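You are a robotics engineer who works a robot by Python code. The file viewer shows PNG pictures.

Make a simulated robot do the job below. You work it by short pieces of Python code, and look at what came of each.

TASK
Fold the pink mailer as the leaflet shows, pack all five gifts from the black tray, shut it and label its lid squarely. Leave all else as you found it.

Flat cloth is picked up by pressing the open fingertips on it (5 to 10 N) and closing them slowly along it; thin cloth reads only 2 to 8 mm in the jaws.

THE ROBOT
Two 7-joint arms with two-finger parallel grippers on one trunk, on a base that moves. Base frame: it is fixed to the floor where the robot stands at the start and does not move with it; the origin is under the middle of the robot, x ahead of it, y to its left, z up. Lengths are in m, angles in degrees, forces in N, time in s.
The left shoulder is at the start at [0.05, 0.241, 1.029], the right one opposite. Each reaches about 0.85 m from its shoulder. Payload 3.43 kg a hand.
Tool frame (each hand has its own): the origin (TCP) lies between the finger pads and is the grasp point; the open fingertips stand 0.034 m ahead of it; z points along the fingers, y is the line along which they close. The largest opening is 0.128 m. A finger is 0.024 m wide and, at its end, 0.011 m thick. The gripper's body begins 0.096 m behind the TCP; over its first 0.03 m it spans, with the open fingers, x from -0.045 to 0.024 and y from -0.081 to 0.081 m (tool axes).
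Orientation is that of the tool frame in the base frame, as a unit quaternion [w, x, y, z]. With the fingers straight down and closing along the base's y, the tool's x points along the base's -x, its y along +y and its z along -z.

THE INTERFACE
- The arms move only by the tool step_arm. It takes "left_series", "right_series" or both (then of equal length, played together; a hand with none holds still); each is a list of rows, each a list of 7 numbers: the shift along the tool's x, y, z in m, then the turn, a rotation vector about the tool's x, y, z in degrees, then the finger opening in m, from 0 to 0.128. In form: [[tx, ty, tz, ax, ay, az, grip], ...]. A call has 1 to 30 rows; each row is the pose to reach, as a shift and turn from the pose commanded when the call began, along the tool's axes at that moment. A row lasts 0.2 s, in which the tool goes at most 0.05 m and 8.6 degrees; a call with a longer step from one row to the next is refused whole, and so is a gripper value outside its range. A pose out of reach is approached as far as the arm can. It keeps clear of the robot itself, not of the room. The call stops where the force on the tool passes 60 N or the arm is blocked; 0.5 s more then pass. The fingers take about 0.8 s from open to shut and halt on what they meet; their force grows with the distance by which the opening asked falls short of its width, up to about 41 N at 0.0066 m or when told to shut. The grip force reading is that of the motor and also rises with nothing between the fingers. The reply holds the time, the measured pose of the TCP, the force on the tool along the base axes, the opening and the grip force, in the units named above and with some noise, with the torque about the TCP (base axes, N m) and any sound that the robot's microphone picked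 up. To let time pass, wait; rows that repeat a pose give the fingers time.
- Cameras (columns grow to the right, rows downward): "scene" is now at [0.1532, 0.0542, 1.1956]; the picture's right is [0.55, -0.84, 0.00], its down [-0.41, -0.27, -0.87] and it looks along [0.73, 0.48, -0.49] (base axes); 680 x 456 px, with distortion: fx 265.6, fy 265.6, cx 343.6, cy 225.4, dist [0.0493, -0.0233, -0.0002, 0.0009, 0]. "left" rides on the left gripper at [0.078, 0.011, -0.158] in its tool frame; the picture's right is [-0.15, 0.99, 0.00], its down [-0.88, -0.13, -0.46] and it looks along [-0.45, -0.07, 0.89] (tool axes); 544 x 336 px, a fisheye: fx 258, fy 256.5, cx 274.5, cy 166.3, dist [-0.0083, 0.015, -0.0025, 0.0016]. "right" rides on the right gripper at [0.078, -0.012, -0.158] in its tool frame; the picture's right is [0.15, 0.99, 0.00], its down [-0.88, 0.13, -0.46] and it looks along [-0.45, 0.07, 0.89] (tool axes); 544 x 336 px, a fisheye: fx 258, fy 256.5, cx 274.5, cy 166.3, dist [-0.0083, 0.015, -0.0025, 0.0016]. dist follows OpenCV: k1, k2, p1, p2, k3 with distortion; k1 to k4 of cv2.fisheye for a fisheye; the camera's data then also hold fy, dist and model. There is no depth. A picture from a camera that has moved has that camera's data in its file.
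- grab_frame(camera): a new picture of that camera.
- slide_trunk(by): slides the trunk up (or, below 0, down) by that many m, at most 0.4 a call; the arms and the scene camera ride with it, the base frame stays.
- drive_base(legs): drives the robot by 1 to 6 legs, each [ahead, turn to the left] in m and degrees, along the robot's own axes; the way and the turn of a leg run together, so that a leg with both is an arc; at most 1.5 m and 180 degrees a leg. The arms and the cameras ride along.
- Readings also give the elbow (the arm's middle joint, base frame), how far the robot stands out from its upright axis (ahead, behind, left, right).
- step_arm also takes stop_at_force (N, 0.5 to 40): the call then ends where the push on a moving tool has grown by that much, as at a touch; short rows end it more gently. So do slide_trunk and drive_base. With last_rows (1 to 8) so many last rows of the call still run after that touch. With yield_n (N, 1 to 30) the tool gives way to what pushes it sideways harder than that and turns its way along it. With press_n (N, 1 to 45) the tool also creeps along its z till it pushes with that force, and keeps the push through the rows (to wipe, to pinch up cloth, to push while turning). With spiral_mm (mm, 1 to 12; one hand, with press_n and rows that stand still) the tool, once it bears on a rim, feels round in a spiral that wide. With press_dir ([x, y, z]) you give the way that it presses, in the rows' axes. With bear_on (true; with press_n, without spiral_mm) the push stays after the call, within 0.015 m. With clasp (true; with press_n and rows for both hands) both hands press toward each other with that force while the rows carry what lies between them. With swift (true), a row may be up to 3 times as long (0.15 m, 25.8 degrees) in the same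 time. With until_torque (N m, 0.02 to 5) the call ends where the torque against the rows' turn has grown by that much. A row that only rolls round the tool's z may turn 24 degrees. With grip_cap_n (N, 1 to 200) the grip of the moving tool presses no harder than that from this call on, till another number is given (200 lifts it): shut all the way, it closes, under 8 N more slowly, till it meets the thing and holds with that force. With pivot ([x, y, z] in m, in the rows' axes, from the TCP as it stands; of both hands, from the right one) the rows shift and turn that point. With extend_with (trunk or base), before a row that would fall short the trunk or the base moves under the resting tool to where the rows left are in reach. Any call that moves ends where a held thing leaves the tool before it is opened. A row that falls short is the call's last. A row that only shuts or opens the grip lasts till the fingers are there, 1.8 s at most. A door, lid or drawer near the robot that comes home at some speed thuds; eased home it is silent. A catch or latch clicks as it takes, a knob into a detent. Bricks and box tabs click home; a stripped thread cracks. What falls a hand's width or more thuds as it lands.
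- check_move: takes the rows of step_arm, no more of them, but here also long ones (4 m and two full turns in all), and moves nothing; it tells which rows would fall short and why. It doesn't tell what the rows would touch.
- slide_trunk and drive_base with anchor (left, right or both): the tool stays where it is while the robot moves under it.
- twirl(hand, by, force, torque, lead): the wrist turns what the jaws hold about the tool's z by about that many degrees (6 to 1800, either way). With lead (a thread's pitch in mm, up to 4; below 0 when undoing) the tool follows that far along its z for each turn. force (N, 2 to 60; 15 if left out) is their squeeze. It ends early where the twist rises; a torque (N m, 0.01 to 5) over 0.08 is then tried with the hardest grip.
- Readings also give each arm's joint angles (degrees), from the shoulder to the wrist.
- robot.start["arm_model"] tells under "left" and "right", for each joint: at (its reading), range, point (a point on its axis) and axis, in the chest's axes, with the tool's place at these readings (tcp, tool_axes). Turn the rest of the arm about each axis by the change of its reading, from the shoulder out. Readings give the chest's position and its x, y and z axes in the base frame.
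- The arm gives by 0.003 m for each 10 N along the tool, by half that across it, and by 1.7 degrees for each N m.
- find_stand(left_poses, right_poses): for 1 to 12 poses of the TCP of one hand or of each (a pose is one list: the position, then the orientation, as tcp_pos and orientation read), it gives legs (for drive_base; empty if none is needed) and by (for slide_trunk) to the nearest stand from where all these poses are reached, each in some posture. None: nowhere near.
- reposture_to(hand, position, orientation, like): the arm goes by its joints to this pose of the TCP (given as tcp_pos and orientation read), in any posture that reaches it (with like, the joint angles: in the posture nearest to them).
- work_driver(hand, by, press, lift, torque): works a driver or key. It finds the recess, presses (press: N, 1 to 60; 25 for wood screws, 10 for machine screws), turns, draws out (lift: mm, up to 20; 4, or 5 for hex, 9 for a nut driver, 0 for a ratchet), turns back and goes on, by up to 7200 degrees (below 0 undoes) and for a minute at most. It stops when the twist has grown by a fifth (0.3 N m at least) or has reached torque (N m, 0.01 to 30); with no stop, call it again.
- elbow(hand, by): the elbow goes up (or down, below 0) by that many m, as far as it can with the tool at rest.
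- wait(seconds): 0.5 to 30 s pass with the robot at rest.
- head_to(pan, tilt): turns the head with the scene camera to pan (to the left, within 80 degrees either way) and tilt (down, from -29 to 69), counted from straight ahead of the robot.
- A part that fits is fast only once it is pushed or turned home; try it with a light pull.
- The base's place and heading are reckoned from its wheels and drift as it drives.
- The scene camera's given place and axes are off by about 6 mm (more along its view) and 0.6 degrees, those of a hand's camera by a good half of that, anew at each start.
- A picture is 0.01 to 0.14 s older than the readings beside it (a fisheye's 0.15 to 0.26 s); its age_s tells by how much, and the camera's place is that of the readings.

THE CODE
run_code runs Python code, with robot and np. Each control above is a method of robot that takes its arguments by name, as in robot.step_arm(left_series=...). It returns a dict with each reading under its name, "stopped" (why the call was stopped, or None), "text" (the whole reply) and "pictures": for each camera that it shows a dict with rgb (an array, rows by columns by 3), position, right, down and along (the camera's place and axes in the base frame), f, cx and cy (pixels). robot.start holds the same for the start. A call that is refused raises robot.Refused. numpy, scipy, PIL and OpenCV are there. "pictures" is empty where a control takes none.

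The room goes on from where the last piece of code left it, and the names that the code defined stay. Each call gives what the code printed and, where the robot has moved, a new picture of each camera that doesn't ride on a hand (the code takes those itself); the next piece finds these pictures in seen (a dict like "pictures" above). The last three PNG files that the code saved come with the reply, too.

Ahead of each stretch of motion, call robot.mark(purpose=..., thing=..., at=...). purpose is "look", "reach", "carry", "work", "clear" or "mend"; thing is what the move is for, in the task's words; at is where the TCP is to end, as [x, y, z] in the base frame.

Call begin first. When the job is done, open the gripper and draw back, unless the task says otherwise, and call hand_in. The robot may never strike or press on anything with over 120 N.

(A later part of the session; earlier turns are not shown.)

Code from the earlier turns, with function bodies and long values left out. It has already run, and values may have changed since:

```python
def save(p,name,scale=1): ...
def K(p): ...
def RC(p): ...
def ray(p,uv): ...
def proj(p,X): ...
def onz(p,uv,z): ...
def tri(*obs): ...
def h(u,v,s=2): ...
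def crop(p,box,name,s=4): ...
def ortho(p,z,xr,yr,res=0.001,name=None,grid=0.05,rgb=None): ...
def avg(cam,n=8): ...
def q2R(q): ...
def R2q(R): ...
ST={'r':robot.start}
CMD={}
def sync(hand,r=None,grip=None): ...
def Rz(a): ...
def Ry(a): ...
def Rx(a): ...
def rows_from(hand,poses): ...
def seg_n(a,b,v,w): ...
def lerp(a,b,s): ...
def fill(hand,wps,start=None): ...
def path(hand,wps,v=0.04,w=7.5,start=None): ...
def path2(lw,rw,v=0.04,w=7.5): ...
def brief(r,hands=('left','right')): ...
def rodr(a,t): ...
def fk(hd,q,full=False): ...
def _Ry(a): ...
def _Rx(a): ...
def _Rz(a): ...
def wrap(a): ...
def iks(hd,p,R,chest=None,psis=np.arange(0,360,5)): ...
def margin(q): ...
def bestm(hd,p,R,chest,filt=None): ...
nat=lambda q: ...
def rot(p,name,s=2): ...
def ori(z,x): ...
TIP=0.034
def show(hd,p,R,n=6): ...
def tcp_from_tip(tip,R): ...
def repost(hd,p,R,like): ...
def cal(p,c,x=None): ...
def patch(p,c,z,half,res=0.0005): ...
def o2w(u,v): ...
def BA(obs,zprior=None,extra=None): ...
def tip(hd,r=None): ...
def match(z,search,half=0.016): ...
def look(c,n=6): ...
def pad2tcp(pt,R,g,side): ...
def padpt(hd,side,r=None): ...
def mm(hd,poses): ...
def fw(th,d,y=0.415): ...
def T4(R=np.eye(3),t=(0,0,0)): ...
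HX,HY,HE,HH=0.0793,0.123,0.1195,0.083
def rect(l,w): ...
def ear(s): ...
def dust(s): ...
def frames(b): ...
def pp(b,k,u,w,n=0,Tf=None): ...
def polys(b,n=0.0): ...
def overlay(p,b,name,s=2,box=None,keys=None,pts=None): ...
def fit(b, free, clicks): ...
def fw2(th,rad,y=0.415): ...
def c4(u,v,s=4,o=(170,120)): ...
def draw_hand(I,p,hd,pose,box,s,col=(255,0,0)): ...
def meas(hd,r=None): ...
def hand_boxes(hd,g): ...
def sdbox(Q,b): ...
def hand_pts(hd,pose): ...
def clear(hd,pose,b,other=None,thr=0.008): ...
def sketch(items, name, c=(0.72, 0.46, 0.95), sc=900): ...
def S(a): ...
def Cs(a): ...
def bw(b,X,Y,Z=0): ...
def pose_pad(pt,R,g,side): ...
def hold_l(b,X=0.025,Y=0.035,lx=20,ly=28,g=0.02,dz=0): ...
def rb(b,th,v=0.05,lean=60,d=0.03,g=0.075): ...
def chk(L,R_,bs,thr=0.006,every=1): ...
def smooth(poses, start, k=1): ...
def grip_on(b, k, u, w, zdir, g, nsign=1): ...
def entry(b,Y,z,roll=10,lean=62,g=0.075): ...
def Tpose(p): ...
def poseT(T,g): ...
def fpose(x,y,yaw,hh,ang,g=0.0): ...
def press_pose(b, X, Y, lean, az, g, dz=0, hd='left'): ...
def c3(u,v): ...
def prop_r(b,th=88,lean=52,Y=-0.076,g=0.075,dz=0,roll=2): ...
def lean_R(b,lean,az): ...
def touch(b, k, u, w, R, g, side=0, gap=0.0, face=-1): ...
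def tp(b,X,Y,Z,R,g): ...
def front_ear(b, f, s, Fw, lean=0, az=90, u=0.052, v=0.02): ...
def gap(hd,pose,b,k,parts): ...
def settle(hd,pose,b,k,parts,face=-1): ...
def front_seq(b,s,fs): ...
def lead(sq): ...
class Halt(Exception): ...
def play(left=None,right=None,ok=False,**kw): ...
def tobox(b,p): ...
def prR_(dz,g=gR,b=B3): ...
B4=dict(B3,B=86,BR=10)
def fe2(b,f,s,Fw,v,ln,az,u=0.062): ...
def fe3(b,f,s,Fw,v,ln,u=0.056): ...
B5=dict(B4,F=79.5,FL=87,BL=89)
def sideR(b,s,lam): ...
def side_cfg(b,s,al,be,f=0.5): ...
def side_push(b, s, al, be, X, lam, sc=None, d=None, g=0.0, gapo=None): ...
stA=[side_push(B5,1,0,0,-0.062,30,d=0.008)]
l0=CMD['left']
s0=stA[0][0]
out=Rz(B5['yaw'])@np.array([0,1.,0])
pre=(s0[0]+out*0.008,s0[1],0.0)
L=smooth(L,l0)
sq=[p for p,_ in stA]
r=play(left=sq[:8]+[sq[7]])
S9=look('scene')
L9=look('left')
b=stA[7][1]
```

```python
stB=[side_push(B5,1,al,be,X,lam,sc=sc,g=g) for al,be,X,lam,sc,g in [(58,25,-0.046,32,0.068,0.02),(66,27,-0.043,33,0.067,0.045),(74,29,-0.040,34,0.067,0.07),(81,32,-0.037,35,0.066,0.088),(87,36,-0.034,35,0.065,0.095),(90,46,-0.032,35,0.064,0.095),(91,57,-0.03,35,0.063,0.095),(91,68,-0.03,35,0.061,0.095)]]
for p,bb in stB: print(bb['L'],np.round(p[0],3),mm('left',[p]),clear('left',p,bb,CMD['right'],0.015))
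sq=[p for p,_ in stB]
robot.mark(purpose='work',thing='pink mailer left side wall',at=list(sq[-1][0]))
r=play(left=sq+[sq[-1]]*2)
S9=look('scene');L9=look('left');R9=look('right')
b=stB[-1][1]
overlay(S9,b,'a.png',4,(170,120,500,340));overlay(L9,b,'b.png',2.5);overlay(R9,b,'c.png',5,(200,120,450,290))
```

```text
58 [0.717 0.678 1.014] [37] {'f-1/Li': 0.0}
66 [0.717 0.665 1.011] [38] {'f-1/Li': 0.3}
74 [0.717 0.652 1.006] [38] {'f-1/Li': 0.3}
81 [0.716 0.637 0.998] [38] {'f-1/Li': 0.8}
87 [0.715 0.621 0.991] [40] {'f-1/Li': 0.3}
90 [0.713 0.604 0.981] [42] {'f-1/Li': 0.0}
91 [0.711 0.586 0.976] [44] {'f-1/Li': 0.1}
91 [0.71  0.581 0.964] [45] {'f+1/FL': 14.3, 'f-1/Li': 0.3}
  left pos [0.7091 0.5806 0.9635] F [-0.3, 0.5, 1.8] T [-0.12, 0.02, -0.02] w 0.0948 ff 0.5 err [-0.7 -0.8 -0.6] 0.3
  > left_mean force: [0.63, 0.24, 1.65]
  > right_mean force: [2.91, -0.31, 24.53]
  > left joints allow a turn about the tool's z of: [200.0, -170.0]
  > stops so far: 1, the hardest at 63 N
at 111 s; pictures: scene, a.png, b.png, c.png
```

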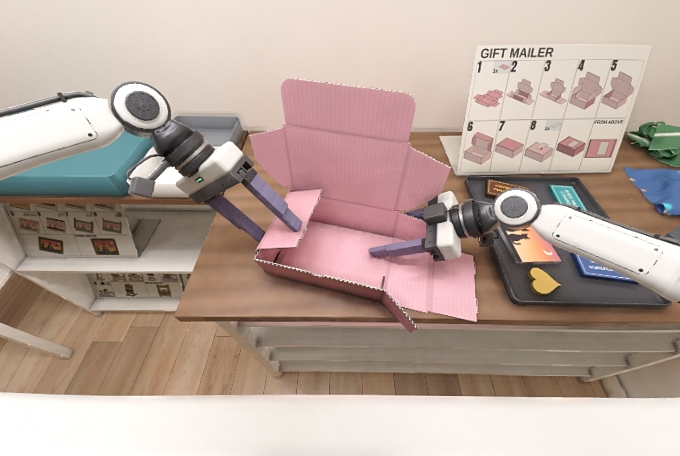

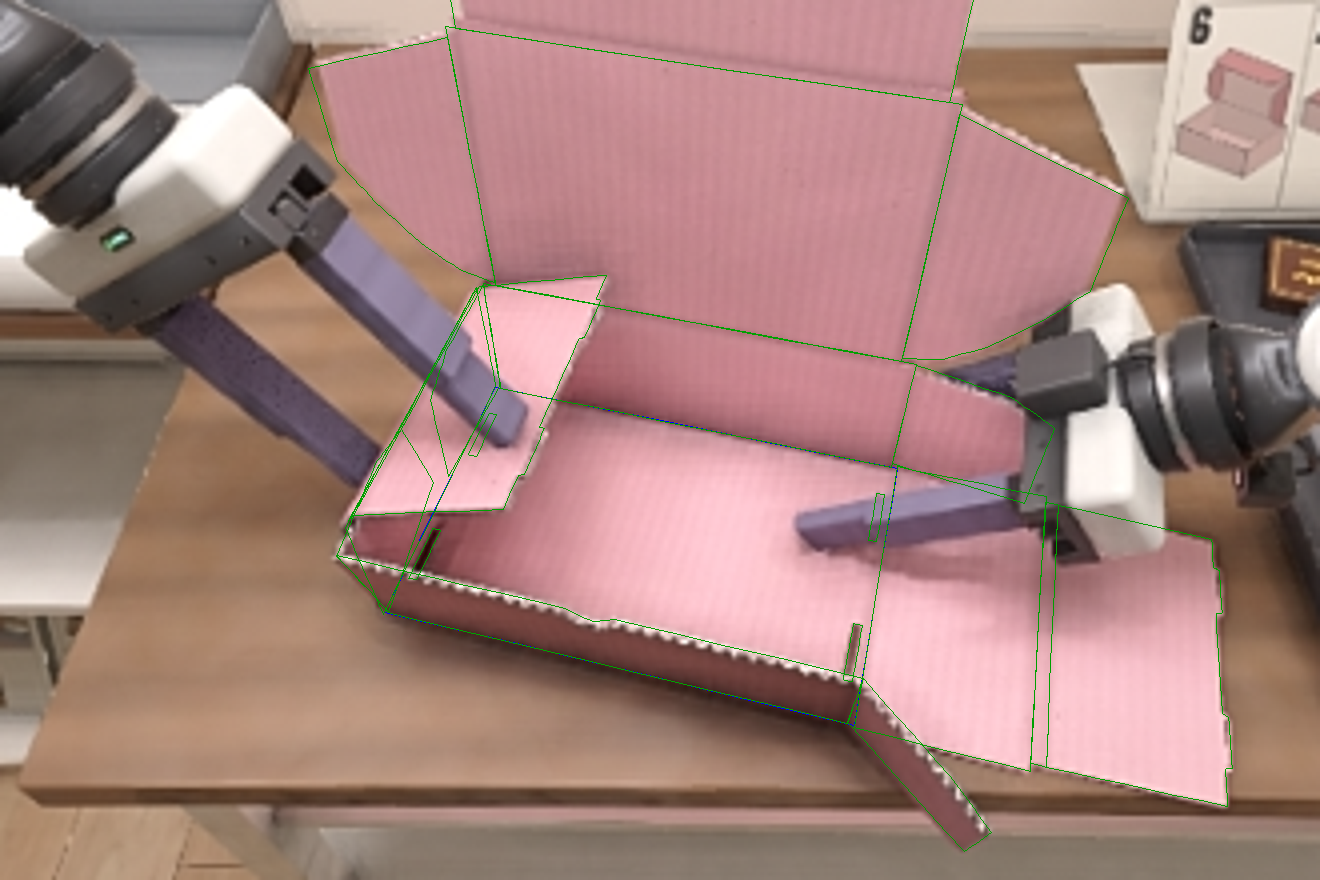

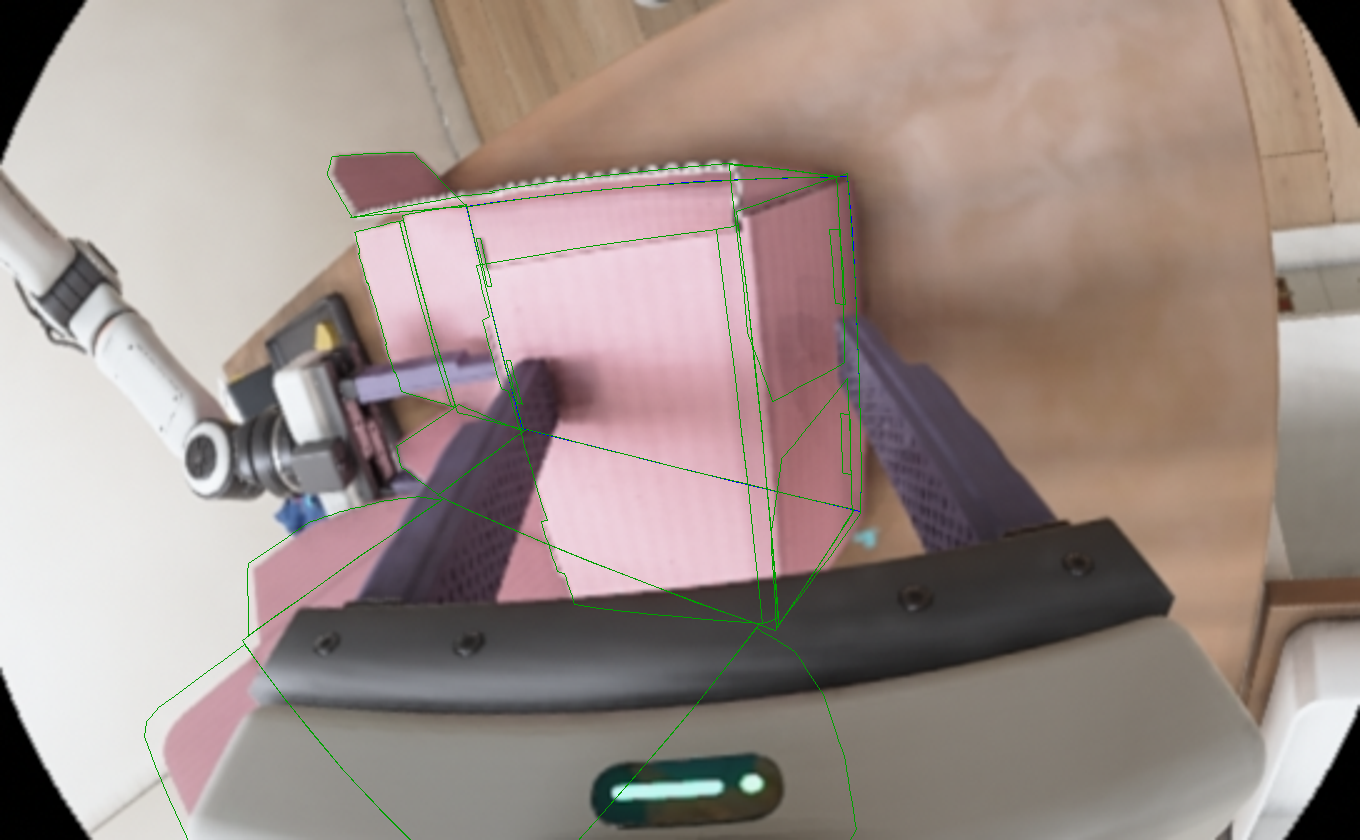

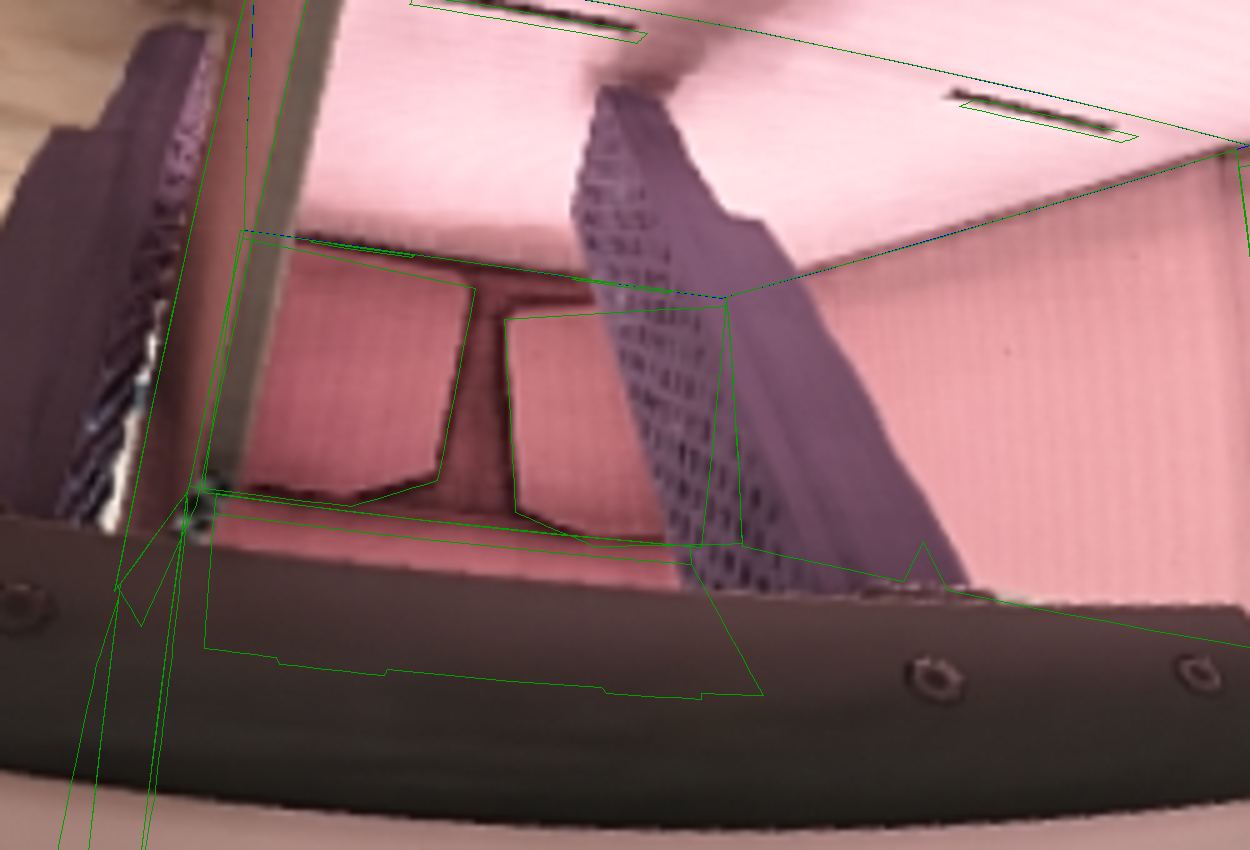

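```python
stC=[side_push(B5,1,90,be,-0.03,lam,sc=sc,gapo=go) for be,lam,sc,go in [(80,34,0.060,0.011),(92,32,0.059,0.006),(104,29,0.058,0.003),(116,25,0.057,0.0015),(128,21,0.056,0.001),(140,16,0.056,0.001),(151,12,0.056,0.0005)]]
for p,bb in stC: print(bb['Ls']*2,np.round(p[0],3),round(p[2],4),mm('left',[p]),clear('left',p,bb,CMD['right'],0.008))
sq=[p for p,_ in stC]
robot.mark(purpose='work',thing='pink mailer left side wall',at=list(sq[-1][0]))
r=play(left=sq+[sq[-1]]*2,stop_at_force=12,ok=True)
S9=look('scene');L9=look('left');R9=look('right')
b=stC[-1][1]
overlay(S9,b,'a.png',4,(170,120,500,340));overlay(L9,b,'b.png',2.5);overlay(R9,b,'c.png',5,(200,120,450,290))
```

```text
80.0 [0.709 0.579 0.954] 0.0915 [47] {'f-1/Li': 0.0}
92.0 [0.708 0.575 0.945] 0.0844 [47] {'f+1/FL': 6.0, 'f+1/L': 6.1, 'f-1/Li': 0.3}
104.0 [0.708 0.573 0.937] 0.0762 [46] {'f+1/FL': 3.2, 'f+1/L': 3.3, 'f-1/Li': 1.0}
116.0 [0.708 0.572 0.931] 0.0671 [44] {'f+1/FL': 1.7, 'f+1/L': 1.8, 'f-1/Li': 0.3}
128.0 [0.708 0.573 0.926] 0.0577 [44] {'f+1/FL': 1.6, 'f+1/L': 1.0, 'f-1/Li': 0.0}
140.0 [0.708 0.574 0.921] 0.0481 [44] {'f+1/FL': 1.2, 'f+1/L': 1.4, 'f-1/Li': 0.0}
151.0 [0.708 0.576 0.917] 0.0381 [43] {'f+1/FL': 1.0, 'f+2/FL': 7.4, 'f+1/L': 0.6, 'f+2/L': 7.8, 'f-1/Li': 0.0}
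  left pos [0.7073 0.5711 0.9217] F [-0.7, 1.8, 1.0] T [-0.04, -0.01, -0.07] w 0.0627 ff 8.7 err [0. 0. 0.] 0.0
  > left joints allow a turn about the tool's z of: [210.0, -130.0]
  > stops so far: 1, the hardest at 63 N
  > stopped in row 8 (left hand): the force on the tool changed by as much as was asked; the commanded pose now lies on the row's line, as far along as the tool got
  STOPPED stopped in row 8 (left hand): the force on the tool changed by as much as was asked; the commanded pose now lies on the row's line, as far along as the tool got
at 115 s; pictures: scene, a.png, b.png, c.png
```

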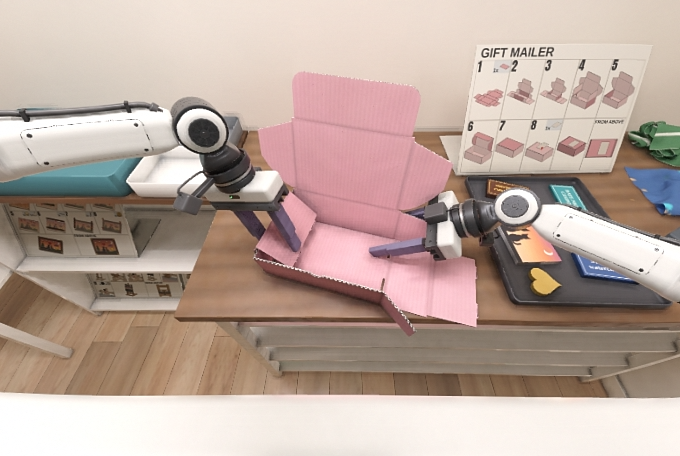

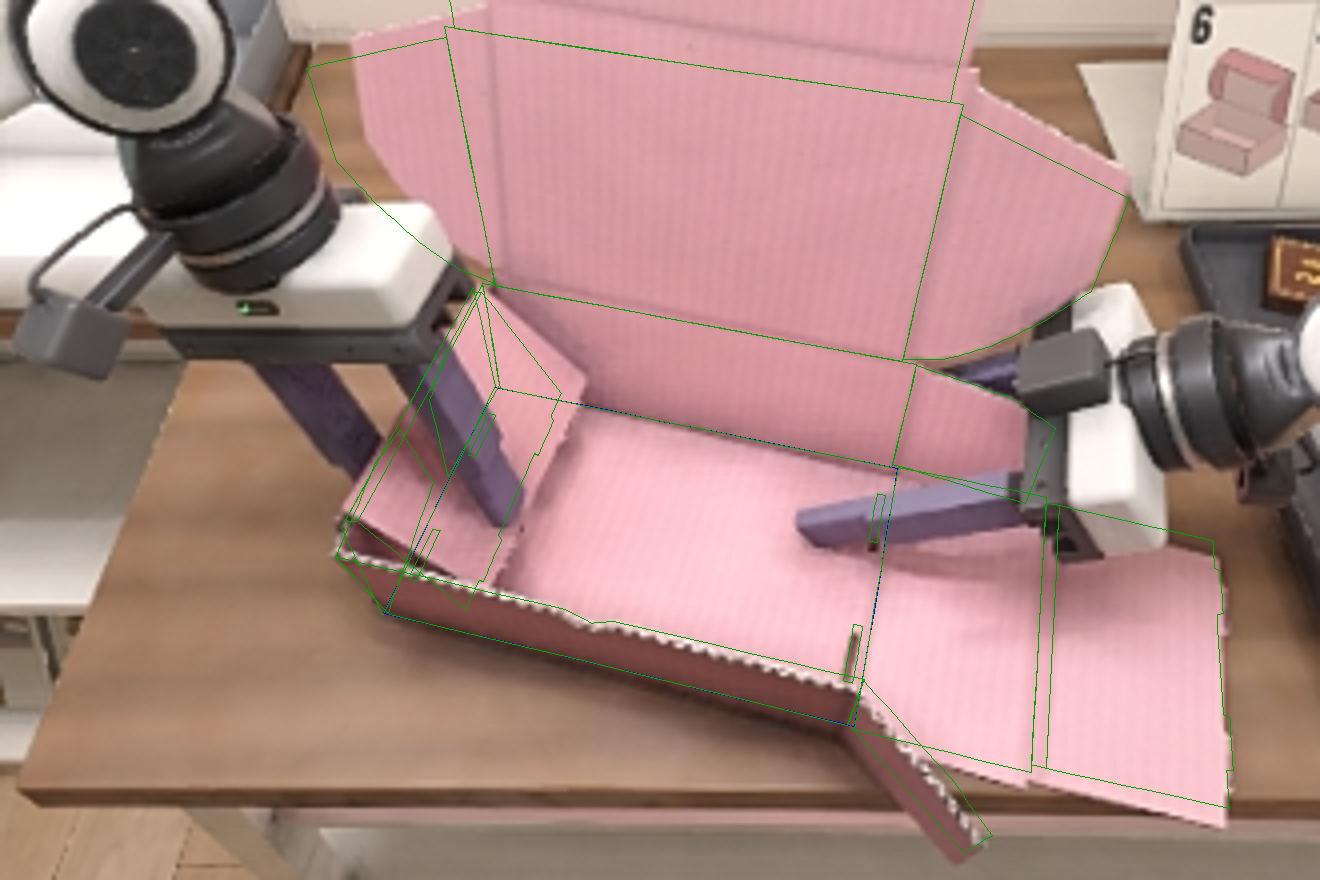

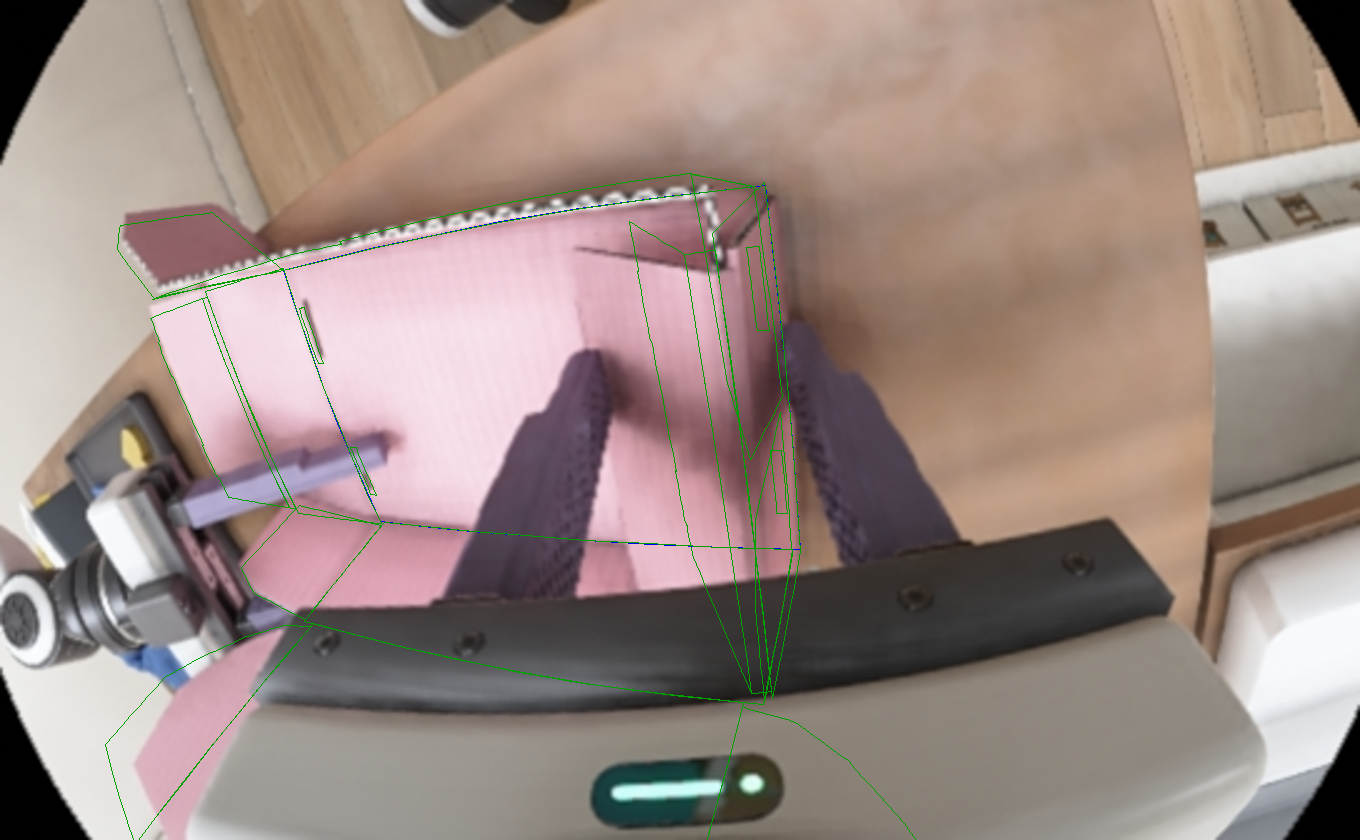

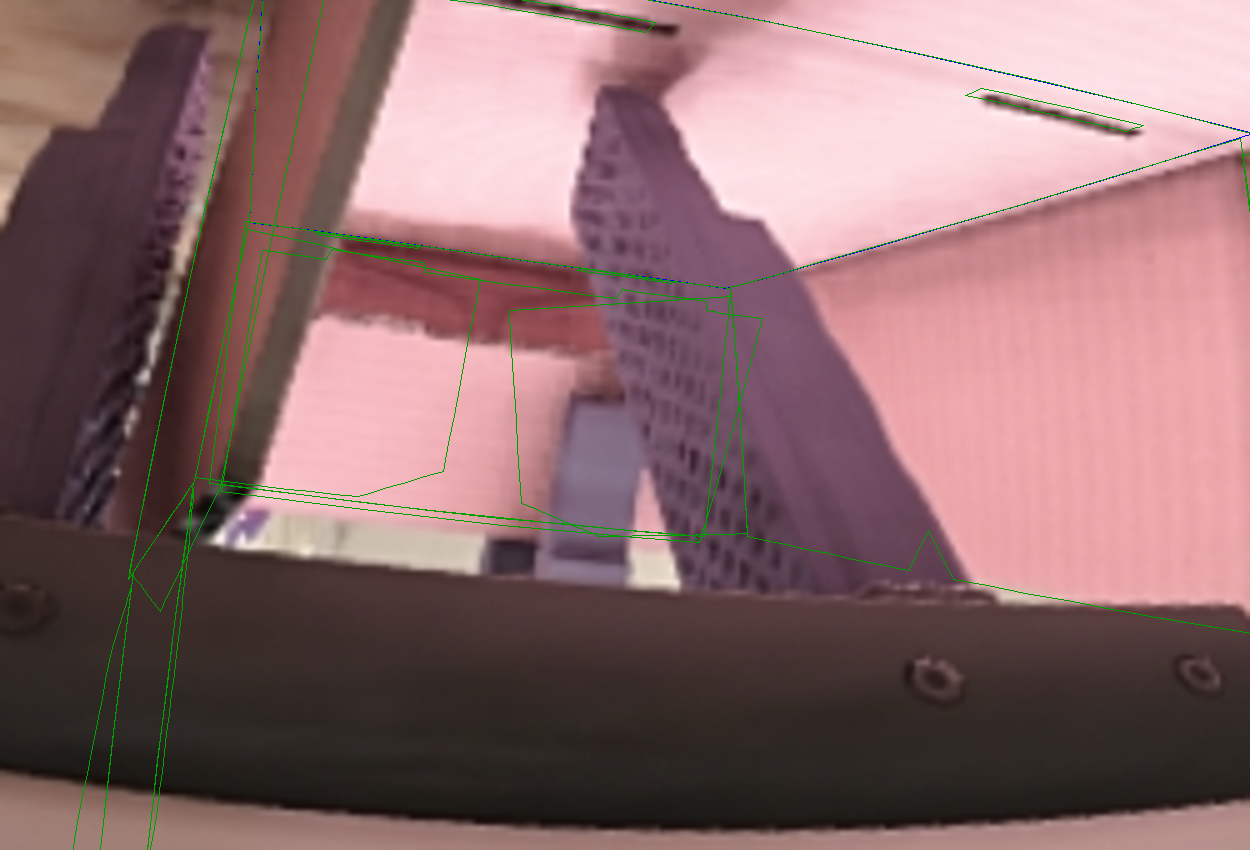

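```python
brief(ST['r'])
L9=look('left',12);R9=look('right',12);S9=look('scene',12)
overlay(R9,None,'a.png',8,(235,140,400,250))
overlay(L9,None,'b.png',7,(200,55,370,245))
overlay(S9,None,'c.png',9,(235,165,345,285))
```

```text
left pos [0.7073 0.5711 0.9217] F [-0.7, 1.8, 1.0] T [-0.04, -0.01, -0.07] w 0.0627 ff 8.7 err [0. 0. 0.] 0.0
  right pos [0.7377 0.3438 0.8826] F [1.4, -0.4, 3.3] T [0.14, 0.23, -0.01] w 0.0609 ff 0.7 err [ 2.8  3.1 15.8] 2.3
  > left joints allow a turn about the tool's z of: [210.0, -130.0]
  > stops so far: 1, the hardest at 63 N
  > stopped in row 8 (left hand): the force on the tool changed by as much as was asked; the commanded pose now lies on the row's line, as far along as the tool got
  STOPPED stopped in row 8 (left hand): the force on the tool changed by as much as was asked; the commanded pose now lies on the row's line, as far along as the tool got
at 115 s; pictures: a.png, b.png, c.png
```

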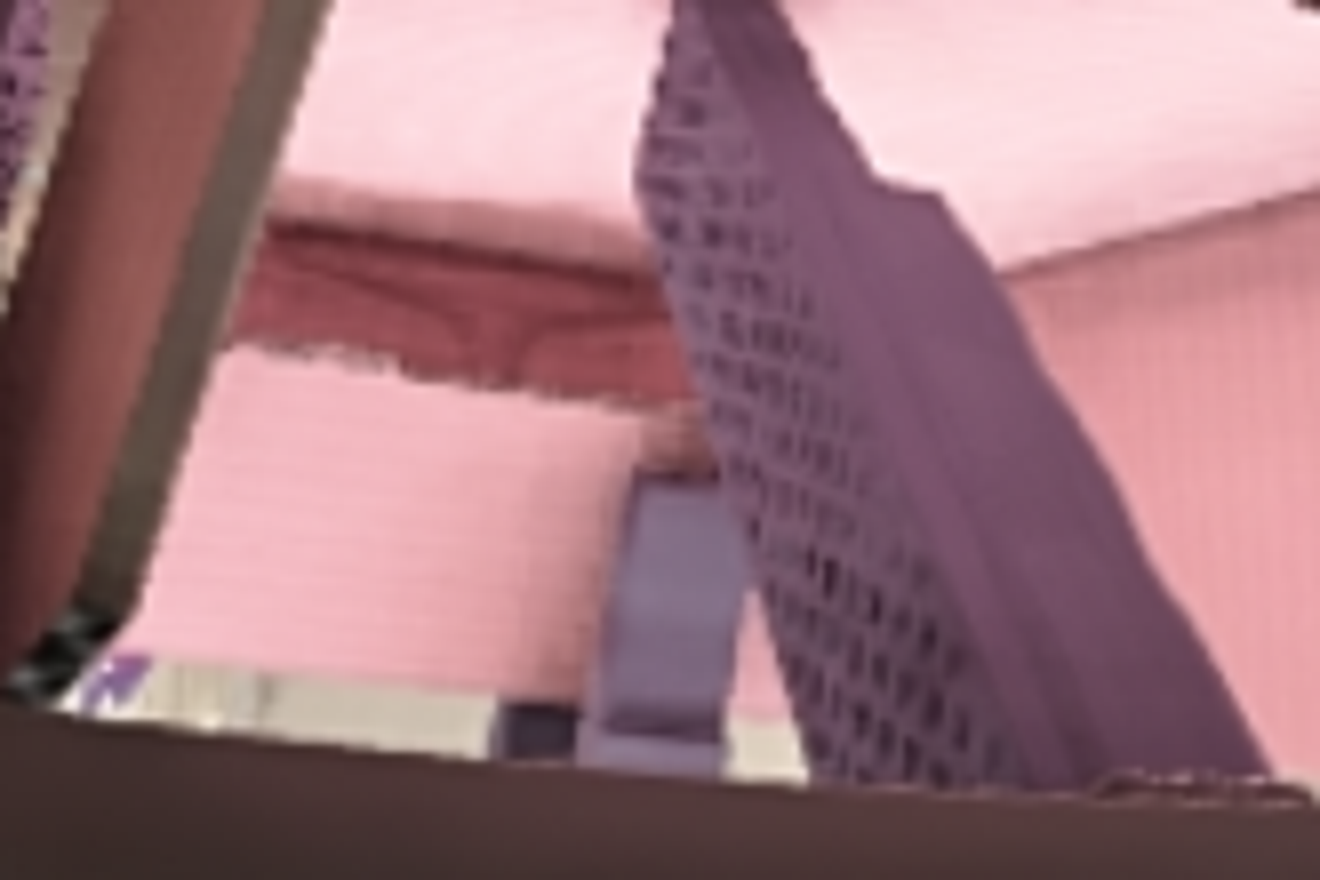

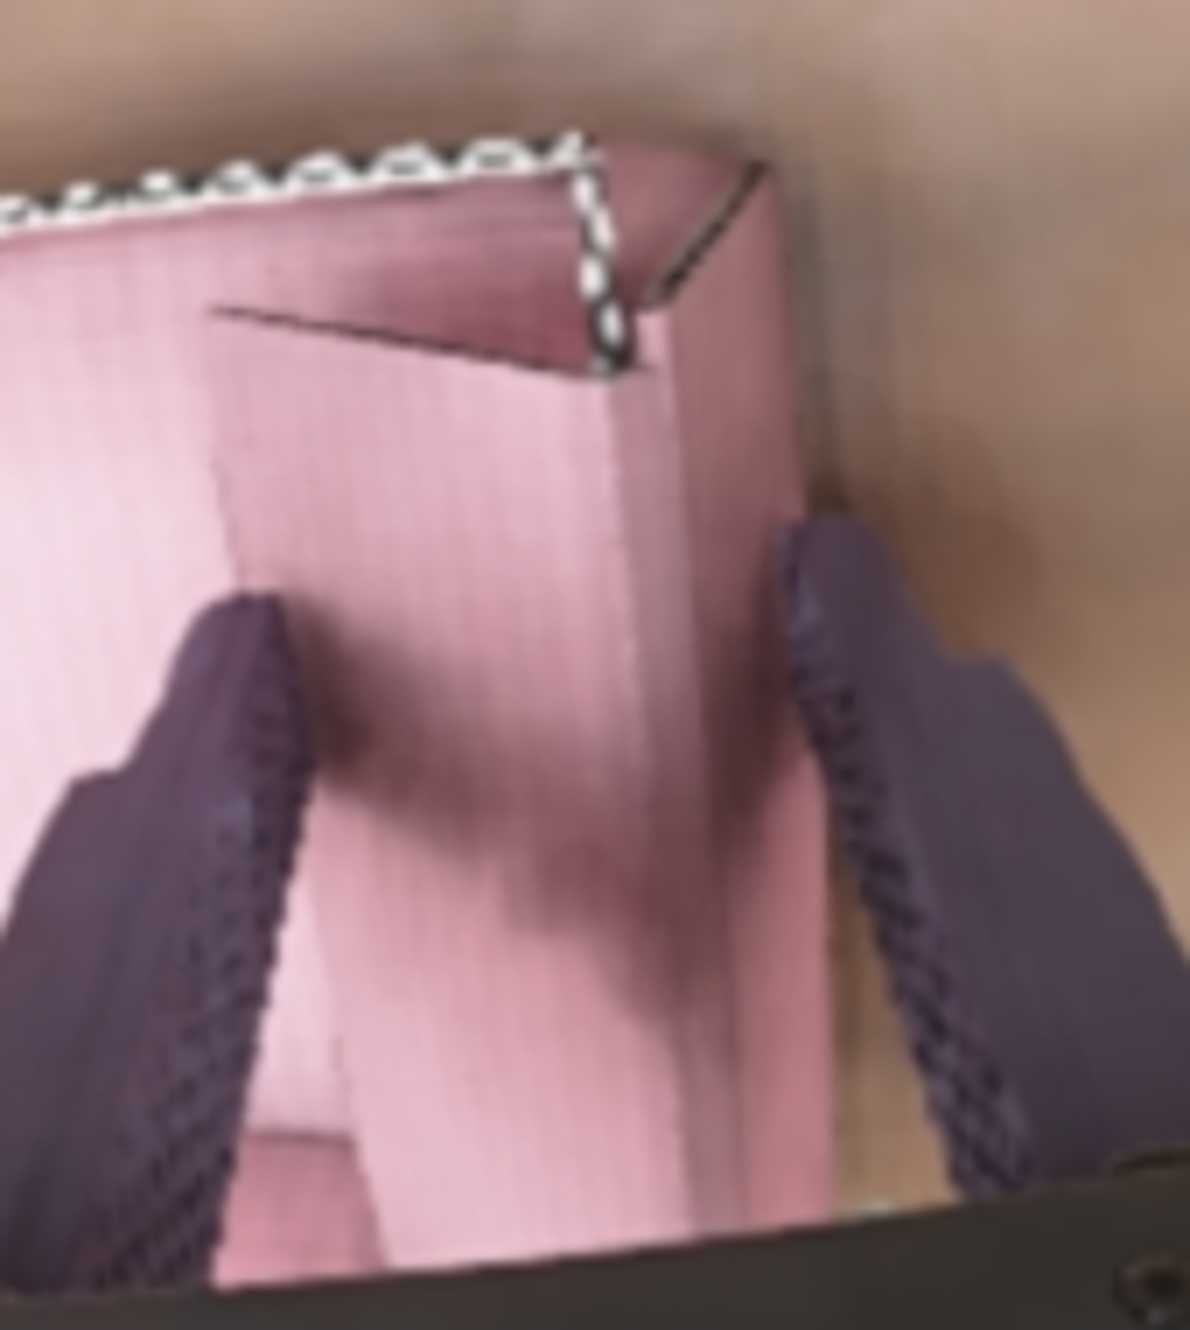

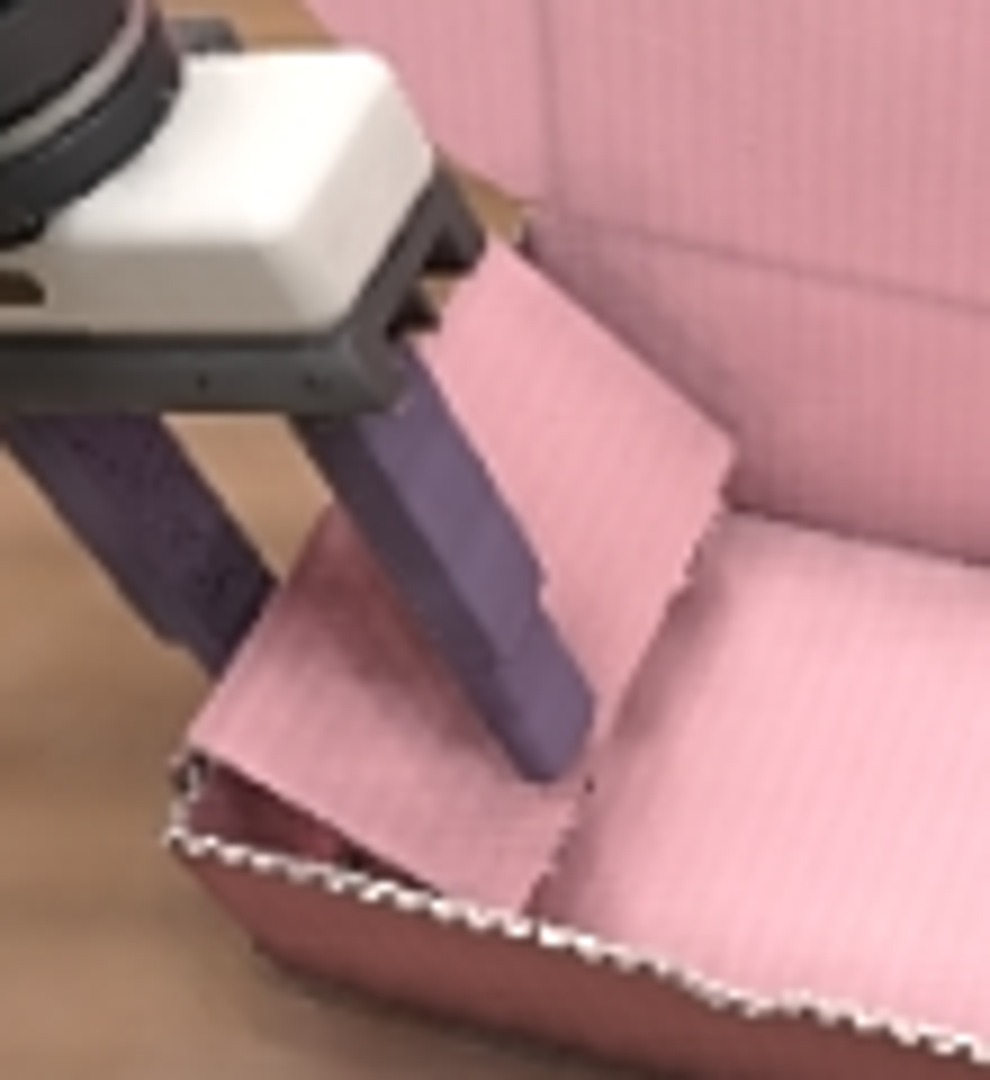

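```python
sync('right',grip=0.061); sync('left',grip=0.0615)
B6=dict(B5,L=90,Ls=45,Li=85,B=78,yaw=-15.5)
def cz(u,v,s,o): return (o[0]+(u+.5)/s-.5,o[1]+(v+.5)/s-.5)
cl=[(S9,('Ri',0.0805,-0.074),c4(1226,827)),(S9,('Ri',0.0805,0.074),c4(1219,562)),(S9,('base',-0.042,-0.1162,.0015),c4(851,660)),(S9,('F',0.083,HE),c4(857,689)),(S9,('F',0.083,-HE),c4(337,552)),
 (S9,('lid',0.154,-0.112),c4(978,68)),(S9,('DL',0.075,-0.121),c4(351,38)),(S9,('DR',0.075,0.121),c4(1131,175)),(S9,('B',0.083,0.116),cz(535,212,9,(235,165))),(S9,('FR',0.075,-0.003),c4(957,866)),
 (S9,('Li',0.0805,-0.074),cz(738,448,9,(235,165))),(S9,('Li',0,-0.0765,-0.0015),cz(492,236,9,(235,165))),(S9,('Li',0,0.0765,-0.0015),cz(190,745,9,(235,165))),
 (L9,('Li',0.0805,0.074),cz(212,309,7,(200,55))),(L9,('Li',0,0.0765,-0.0015),cz(603,378,7,(200,55))),(L9,('L',0.083,0.0805),cz(655,305,7,(200,55))),(L9,('L',0.0,0.0805),cz(768,163,7,(200,55))),(L9,('F',0.083,-HE),cz(578,155,7,(200,55))),
 (L9,('base',-0.042,-0.1162,.0015),h(313,332,2.5)),(R9,('base',-0.042,-0.1162,.0015),cz(1062,115,5,(200,120)))]
B6=fit(B6,['x','y','yaw','B','lid','F','FR','L','Ls','Li'],cl)
overlay(S9,B6,'a.png',4,(170,120,500,340));overlay(L9,B6,'b.png',7,(200,55,370,245));overlay(R9,B6,'c.png',8,(235,140,400,250))
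print(clear('left',meas('left'),B6),tobox(B6,padpt('left',1)),tobox(B6,padpt('left',-1)))
```

```text
{'x': np.float64(0.7105), 'y': np.float64(0.4583), 'yaw': np.float64(-15.4771), 'B': np.float64(82.782), 'lid': np.float64(-4.8736), 'F': np.float64(80.0822), 'FR': np.float64(-36.0044), 'L': np.float64(88.6557), 'Ls': np.float64(23.2409), 'Li': np.float64(110.5596)} res [0.4 1.7 0.5 1.2 1.5 0.3 1.  1.5 0.6 0.8 1.6 1.3 1.5 1.  1.1 0.7 1.3 0.5 1.4 1.8]
{'f+1/FL': 5.1, 'f+1/L': 3.6, 'f-1/Li': 2.5} [-0.0337  0.129   0.0291] [-0.0319  0.0686  0.0458]
at 115 s; pictures: a.png, b.png, c.png
```

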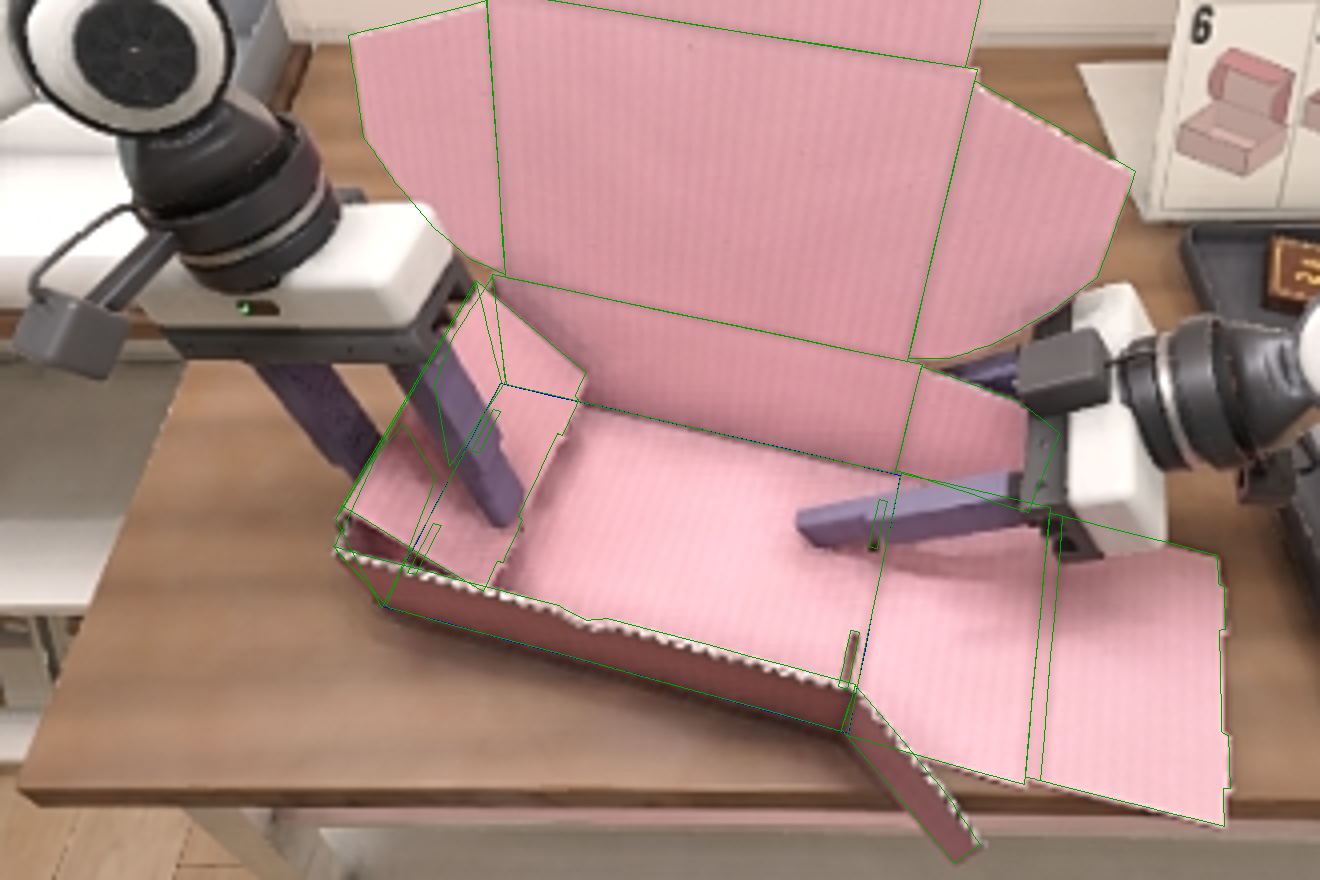

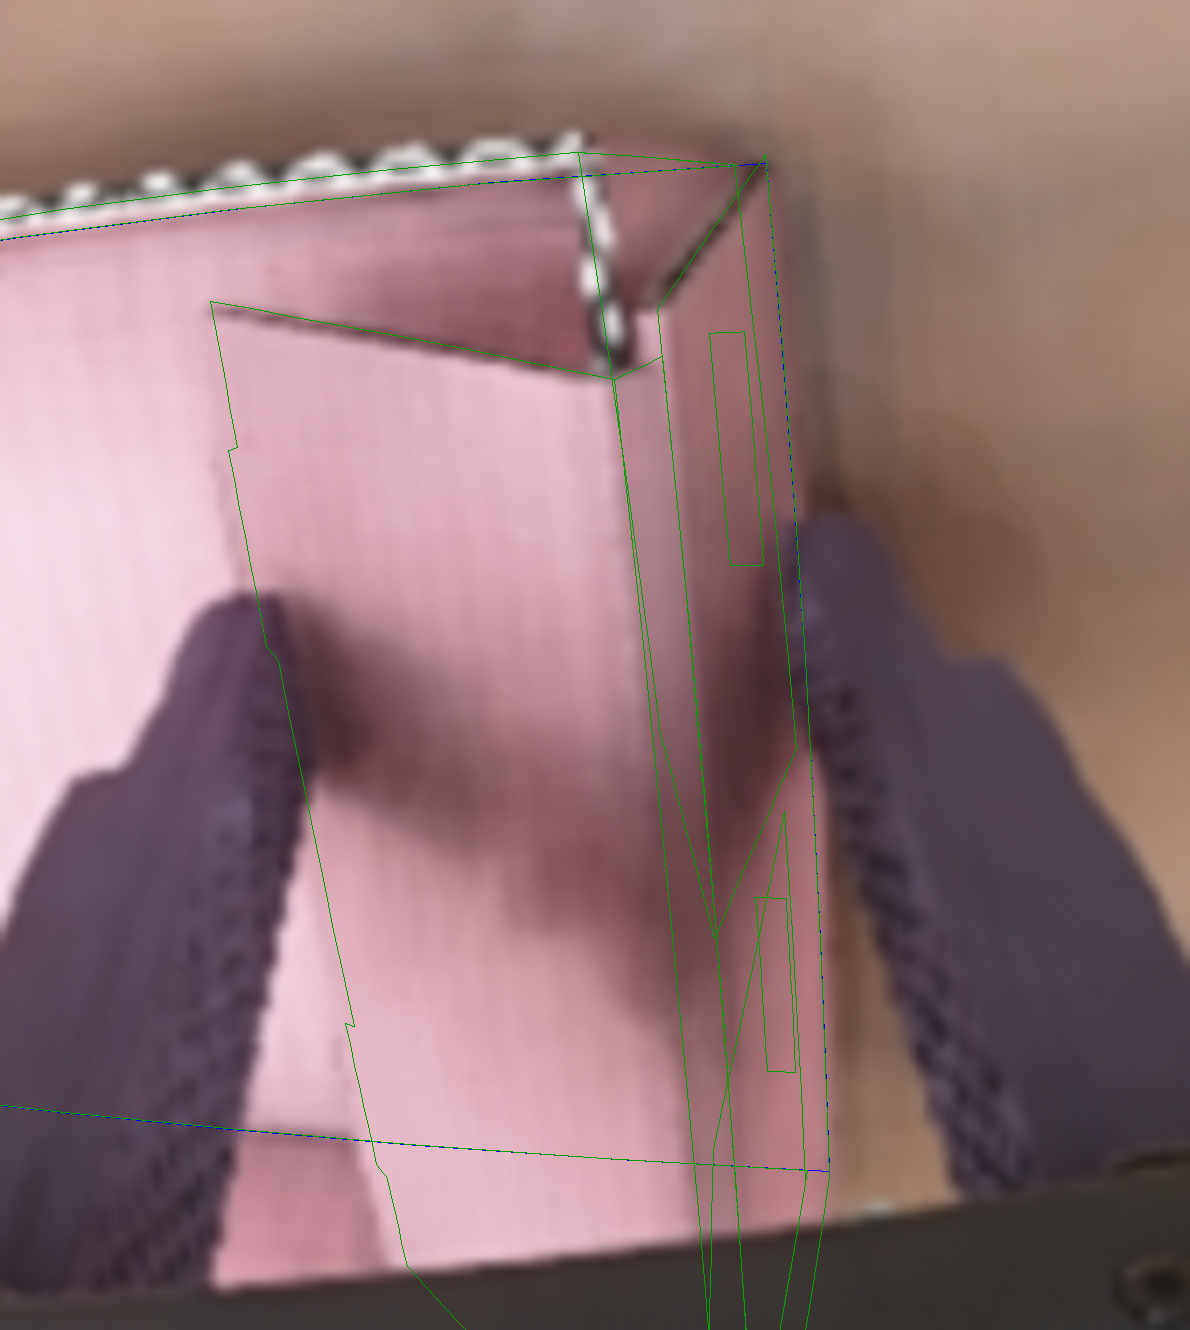

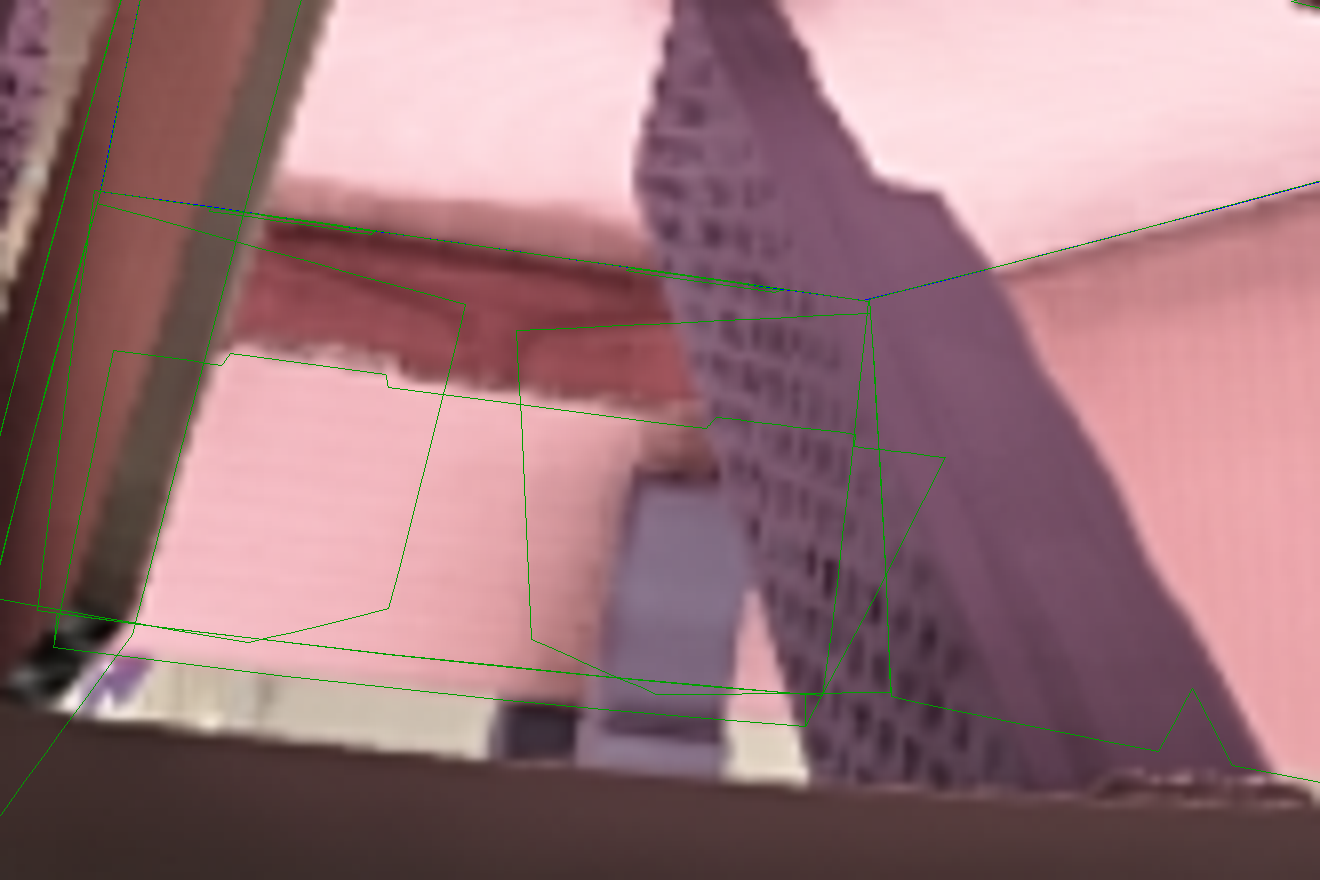

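```python
def straddle(b,s,X,Yin,Yout,Z,lam=0):
    # inner pad tip at (Yin,Z); outer pad tip at Yout
    R=sideR(b,s,lam); g=(Yout-Yin)/Cs(lam)
    return (bw(b,X,s*Yin,Z)-R@np.array([0,-s*g/2,TIP]),R,g)
sq=[straddle(B6,1,-0.03,0.063,0.1295,0.0435,12),straddle(B6,1,-0.029,0.058,0.1295,0.040,7),straddle(B6,1,-0.028,0.054,0.1295,0.034,3),straddle(B6,1,-0.027,0.053,0.129,0.024,0),straddle(B6,1,-0.026,0.053,0.1285,0.014,-0.5),straddle(B6,1,-0.025,0.053,0.1285,0.005,-0.5)]
robot.mark(purpose='mend',thing='pink mailer base and left side wall',at=list(sq[-1][0]))
r=play(left=sq,stop_at_force=9)
pe=straddle(B6,1,-0.025,0.053,0.1285,-0.010,-0.5)
r=play(left=path('left',[pe],v=0.005)+[pe]*2)
S9=look('scene');L9=look('left');R9=look('right')
overlay(S9,B6,'a.png',4,(170,120,500,340));overlay(L9,B6,'b.png',2.5)
```

```text
left pos [0.7116 0.5509 0.8918] F [0.3, 0.5, 0.1] T [-0.06, 0.05, -0.03] w 0.0758 ff 1.3 err [ 1.1 -1.3  1. ] 0.2
  > left joints allow a turn about the tool's z of: [220.0, -120.0]
  > stops so far: 1, the hardest at 63 N
  left pos [0.7129 0.5511 0.8859] F [-3.3, 5.7, 23.4] T [-0.51, 0.3, -0.07] w 0.0749 ff 0.1 err [ 2.4 -1.1 10.1] 0.8
  > left_mean force: [-3.61, 6.18, 22.5]
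  > right_mean force: [3.14, -0.68, 2.37]
  > left joints allow a turn about the tool's z of: [220.0, -120.0]
  > stops so far: 1, the hardest at 63 N
at 119 s; pictures: scene, a.png, b.png
```

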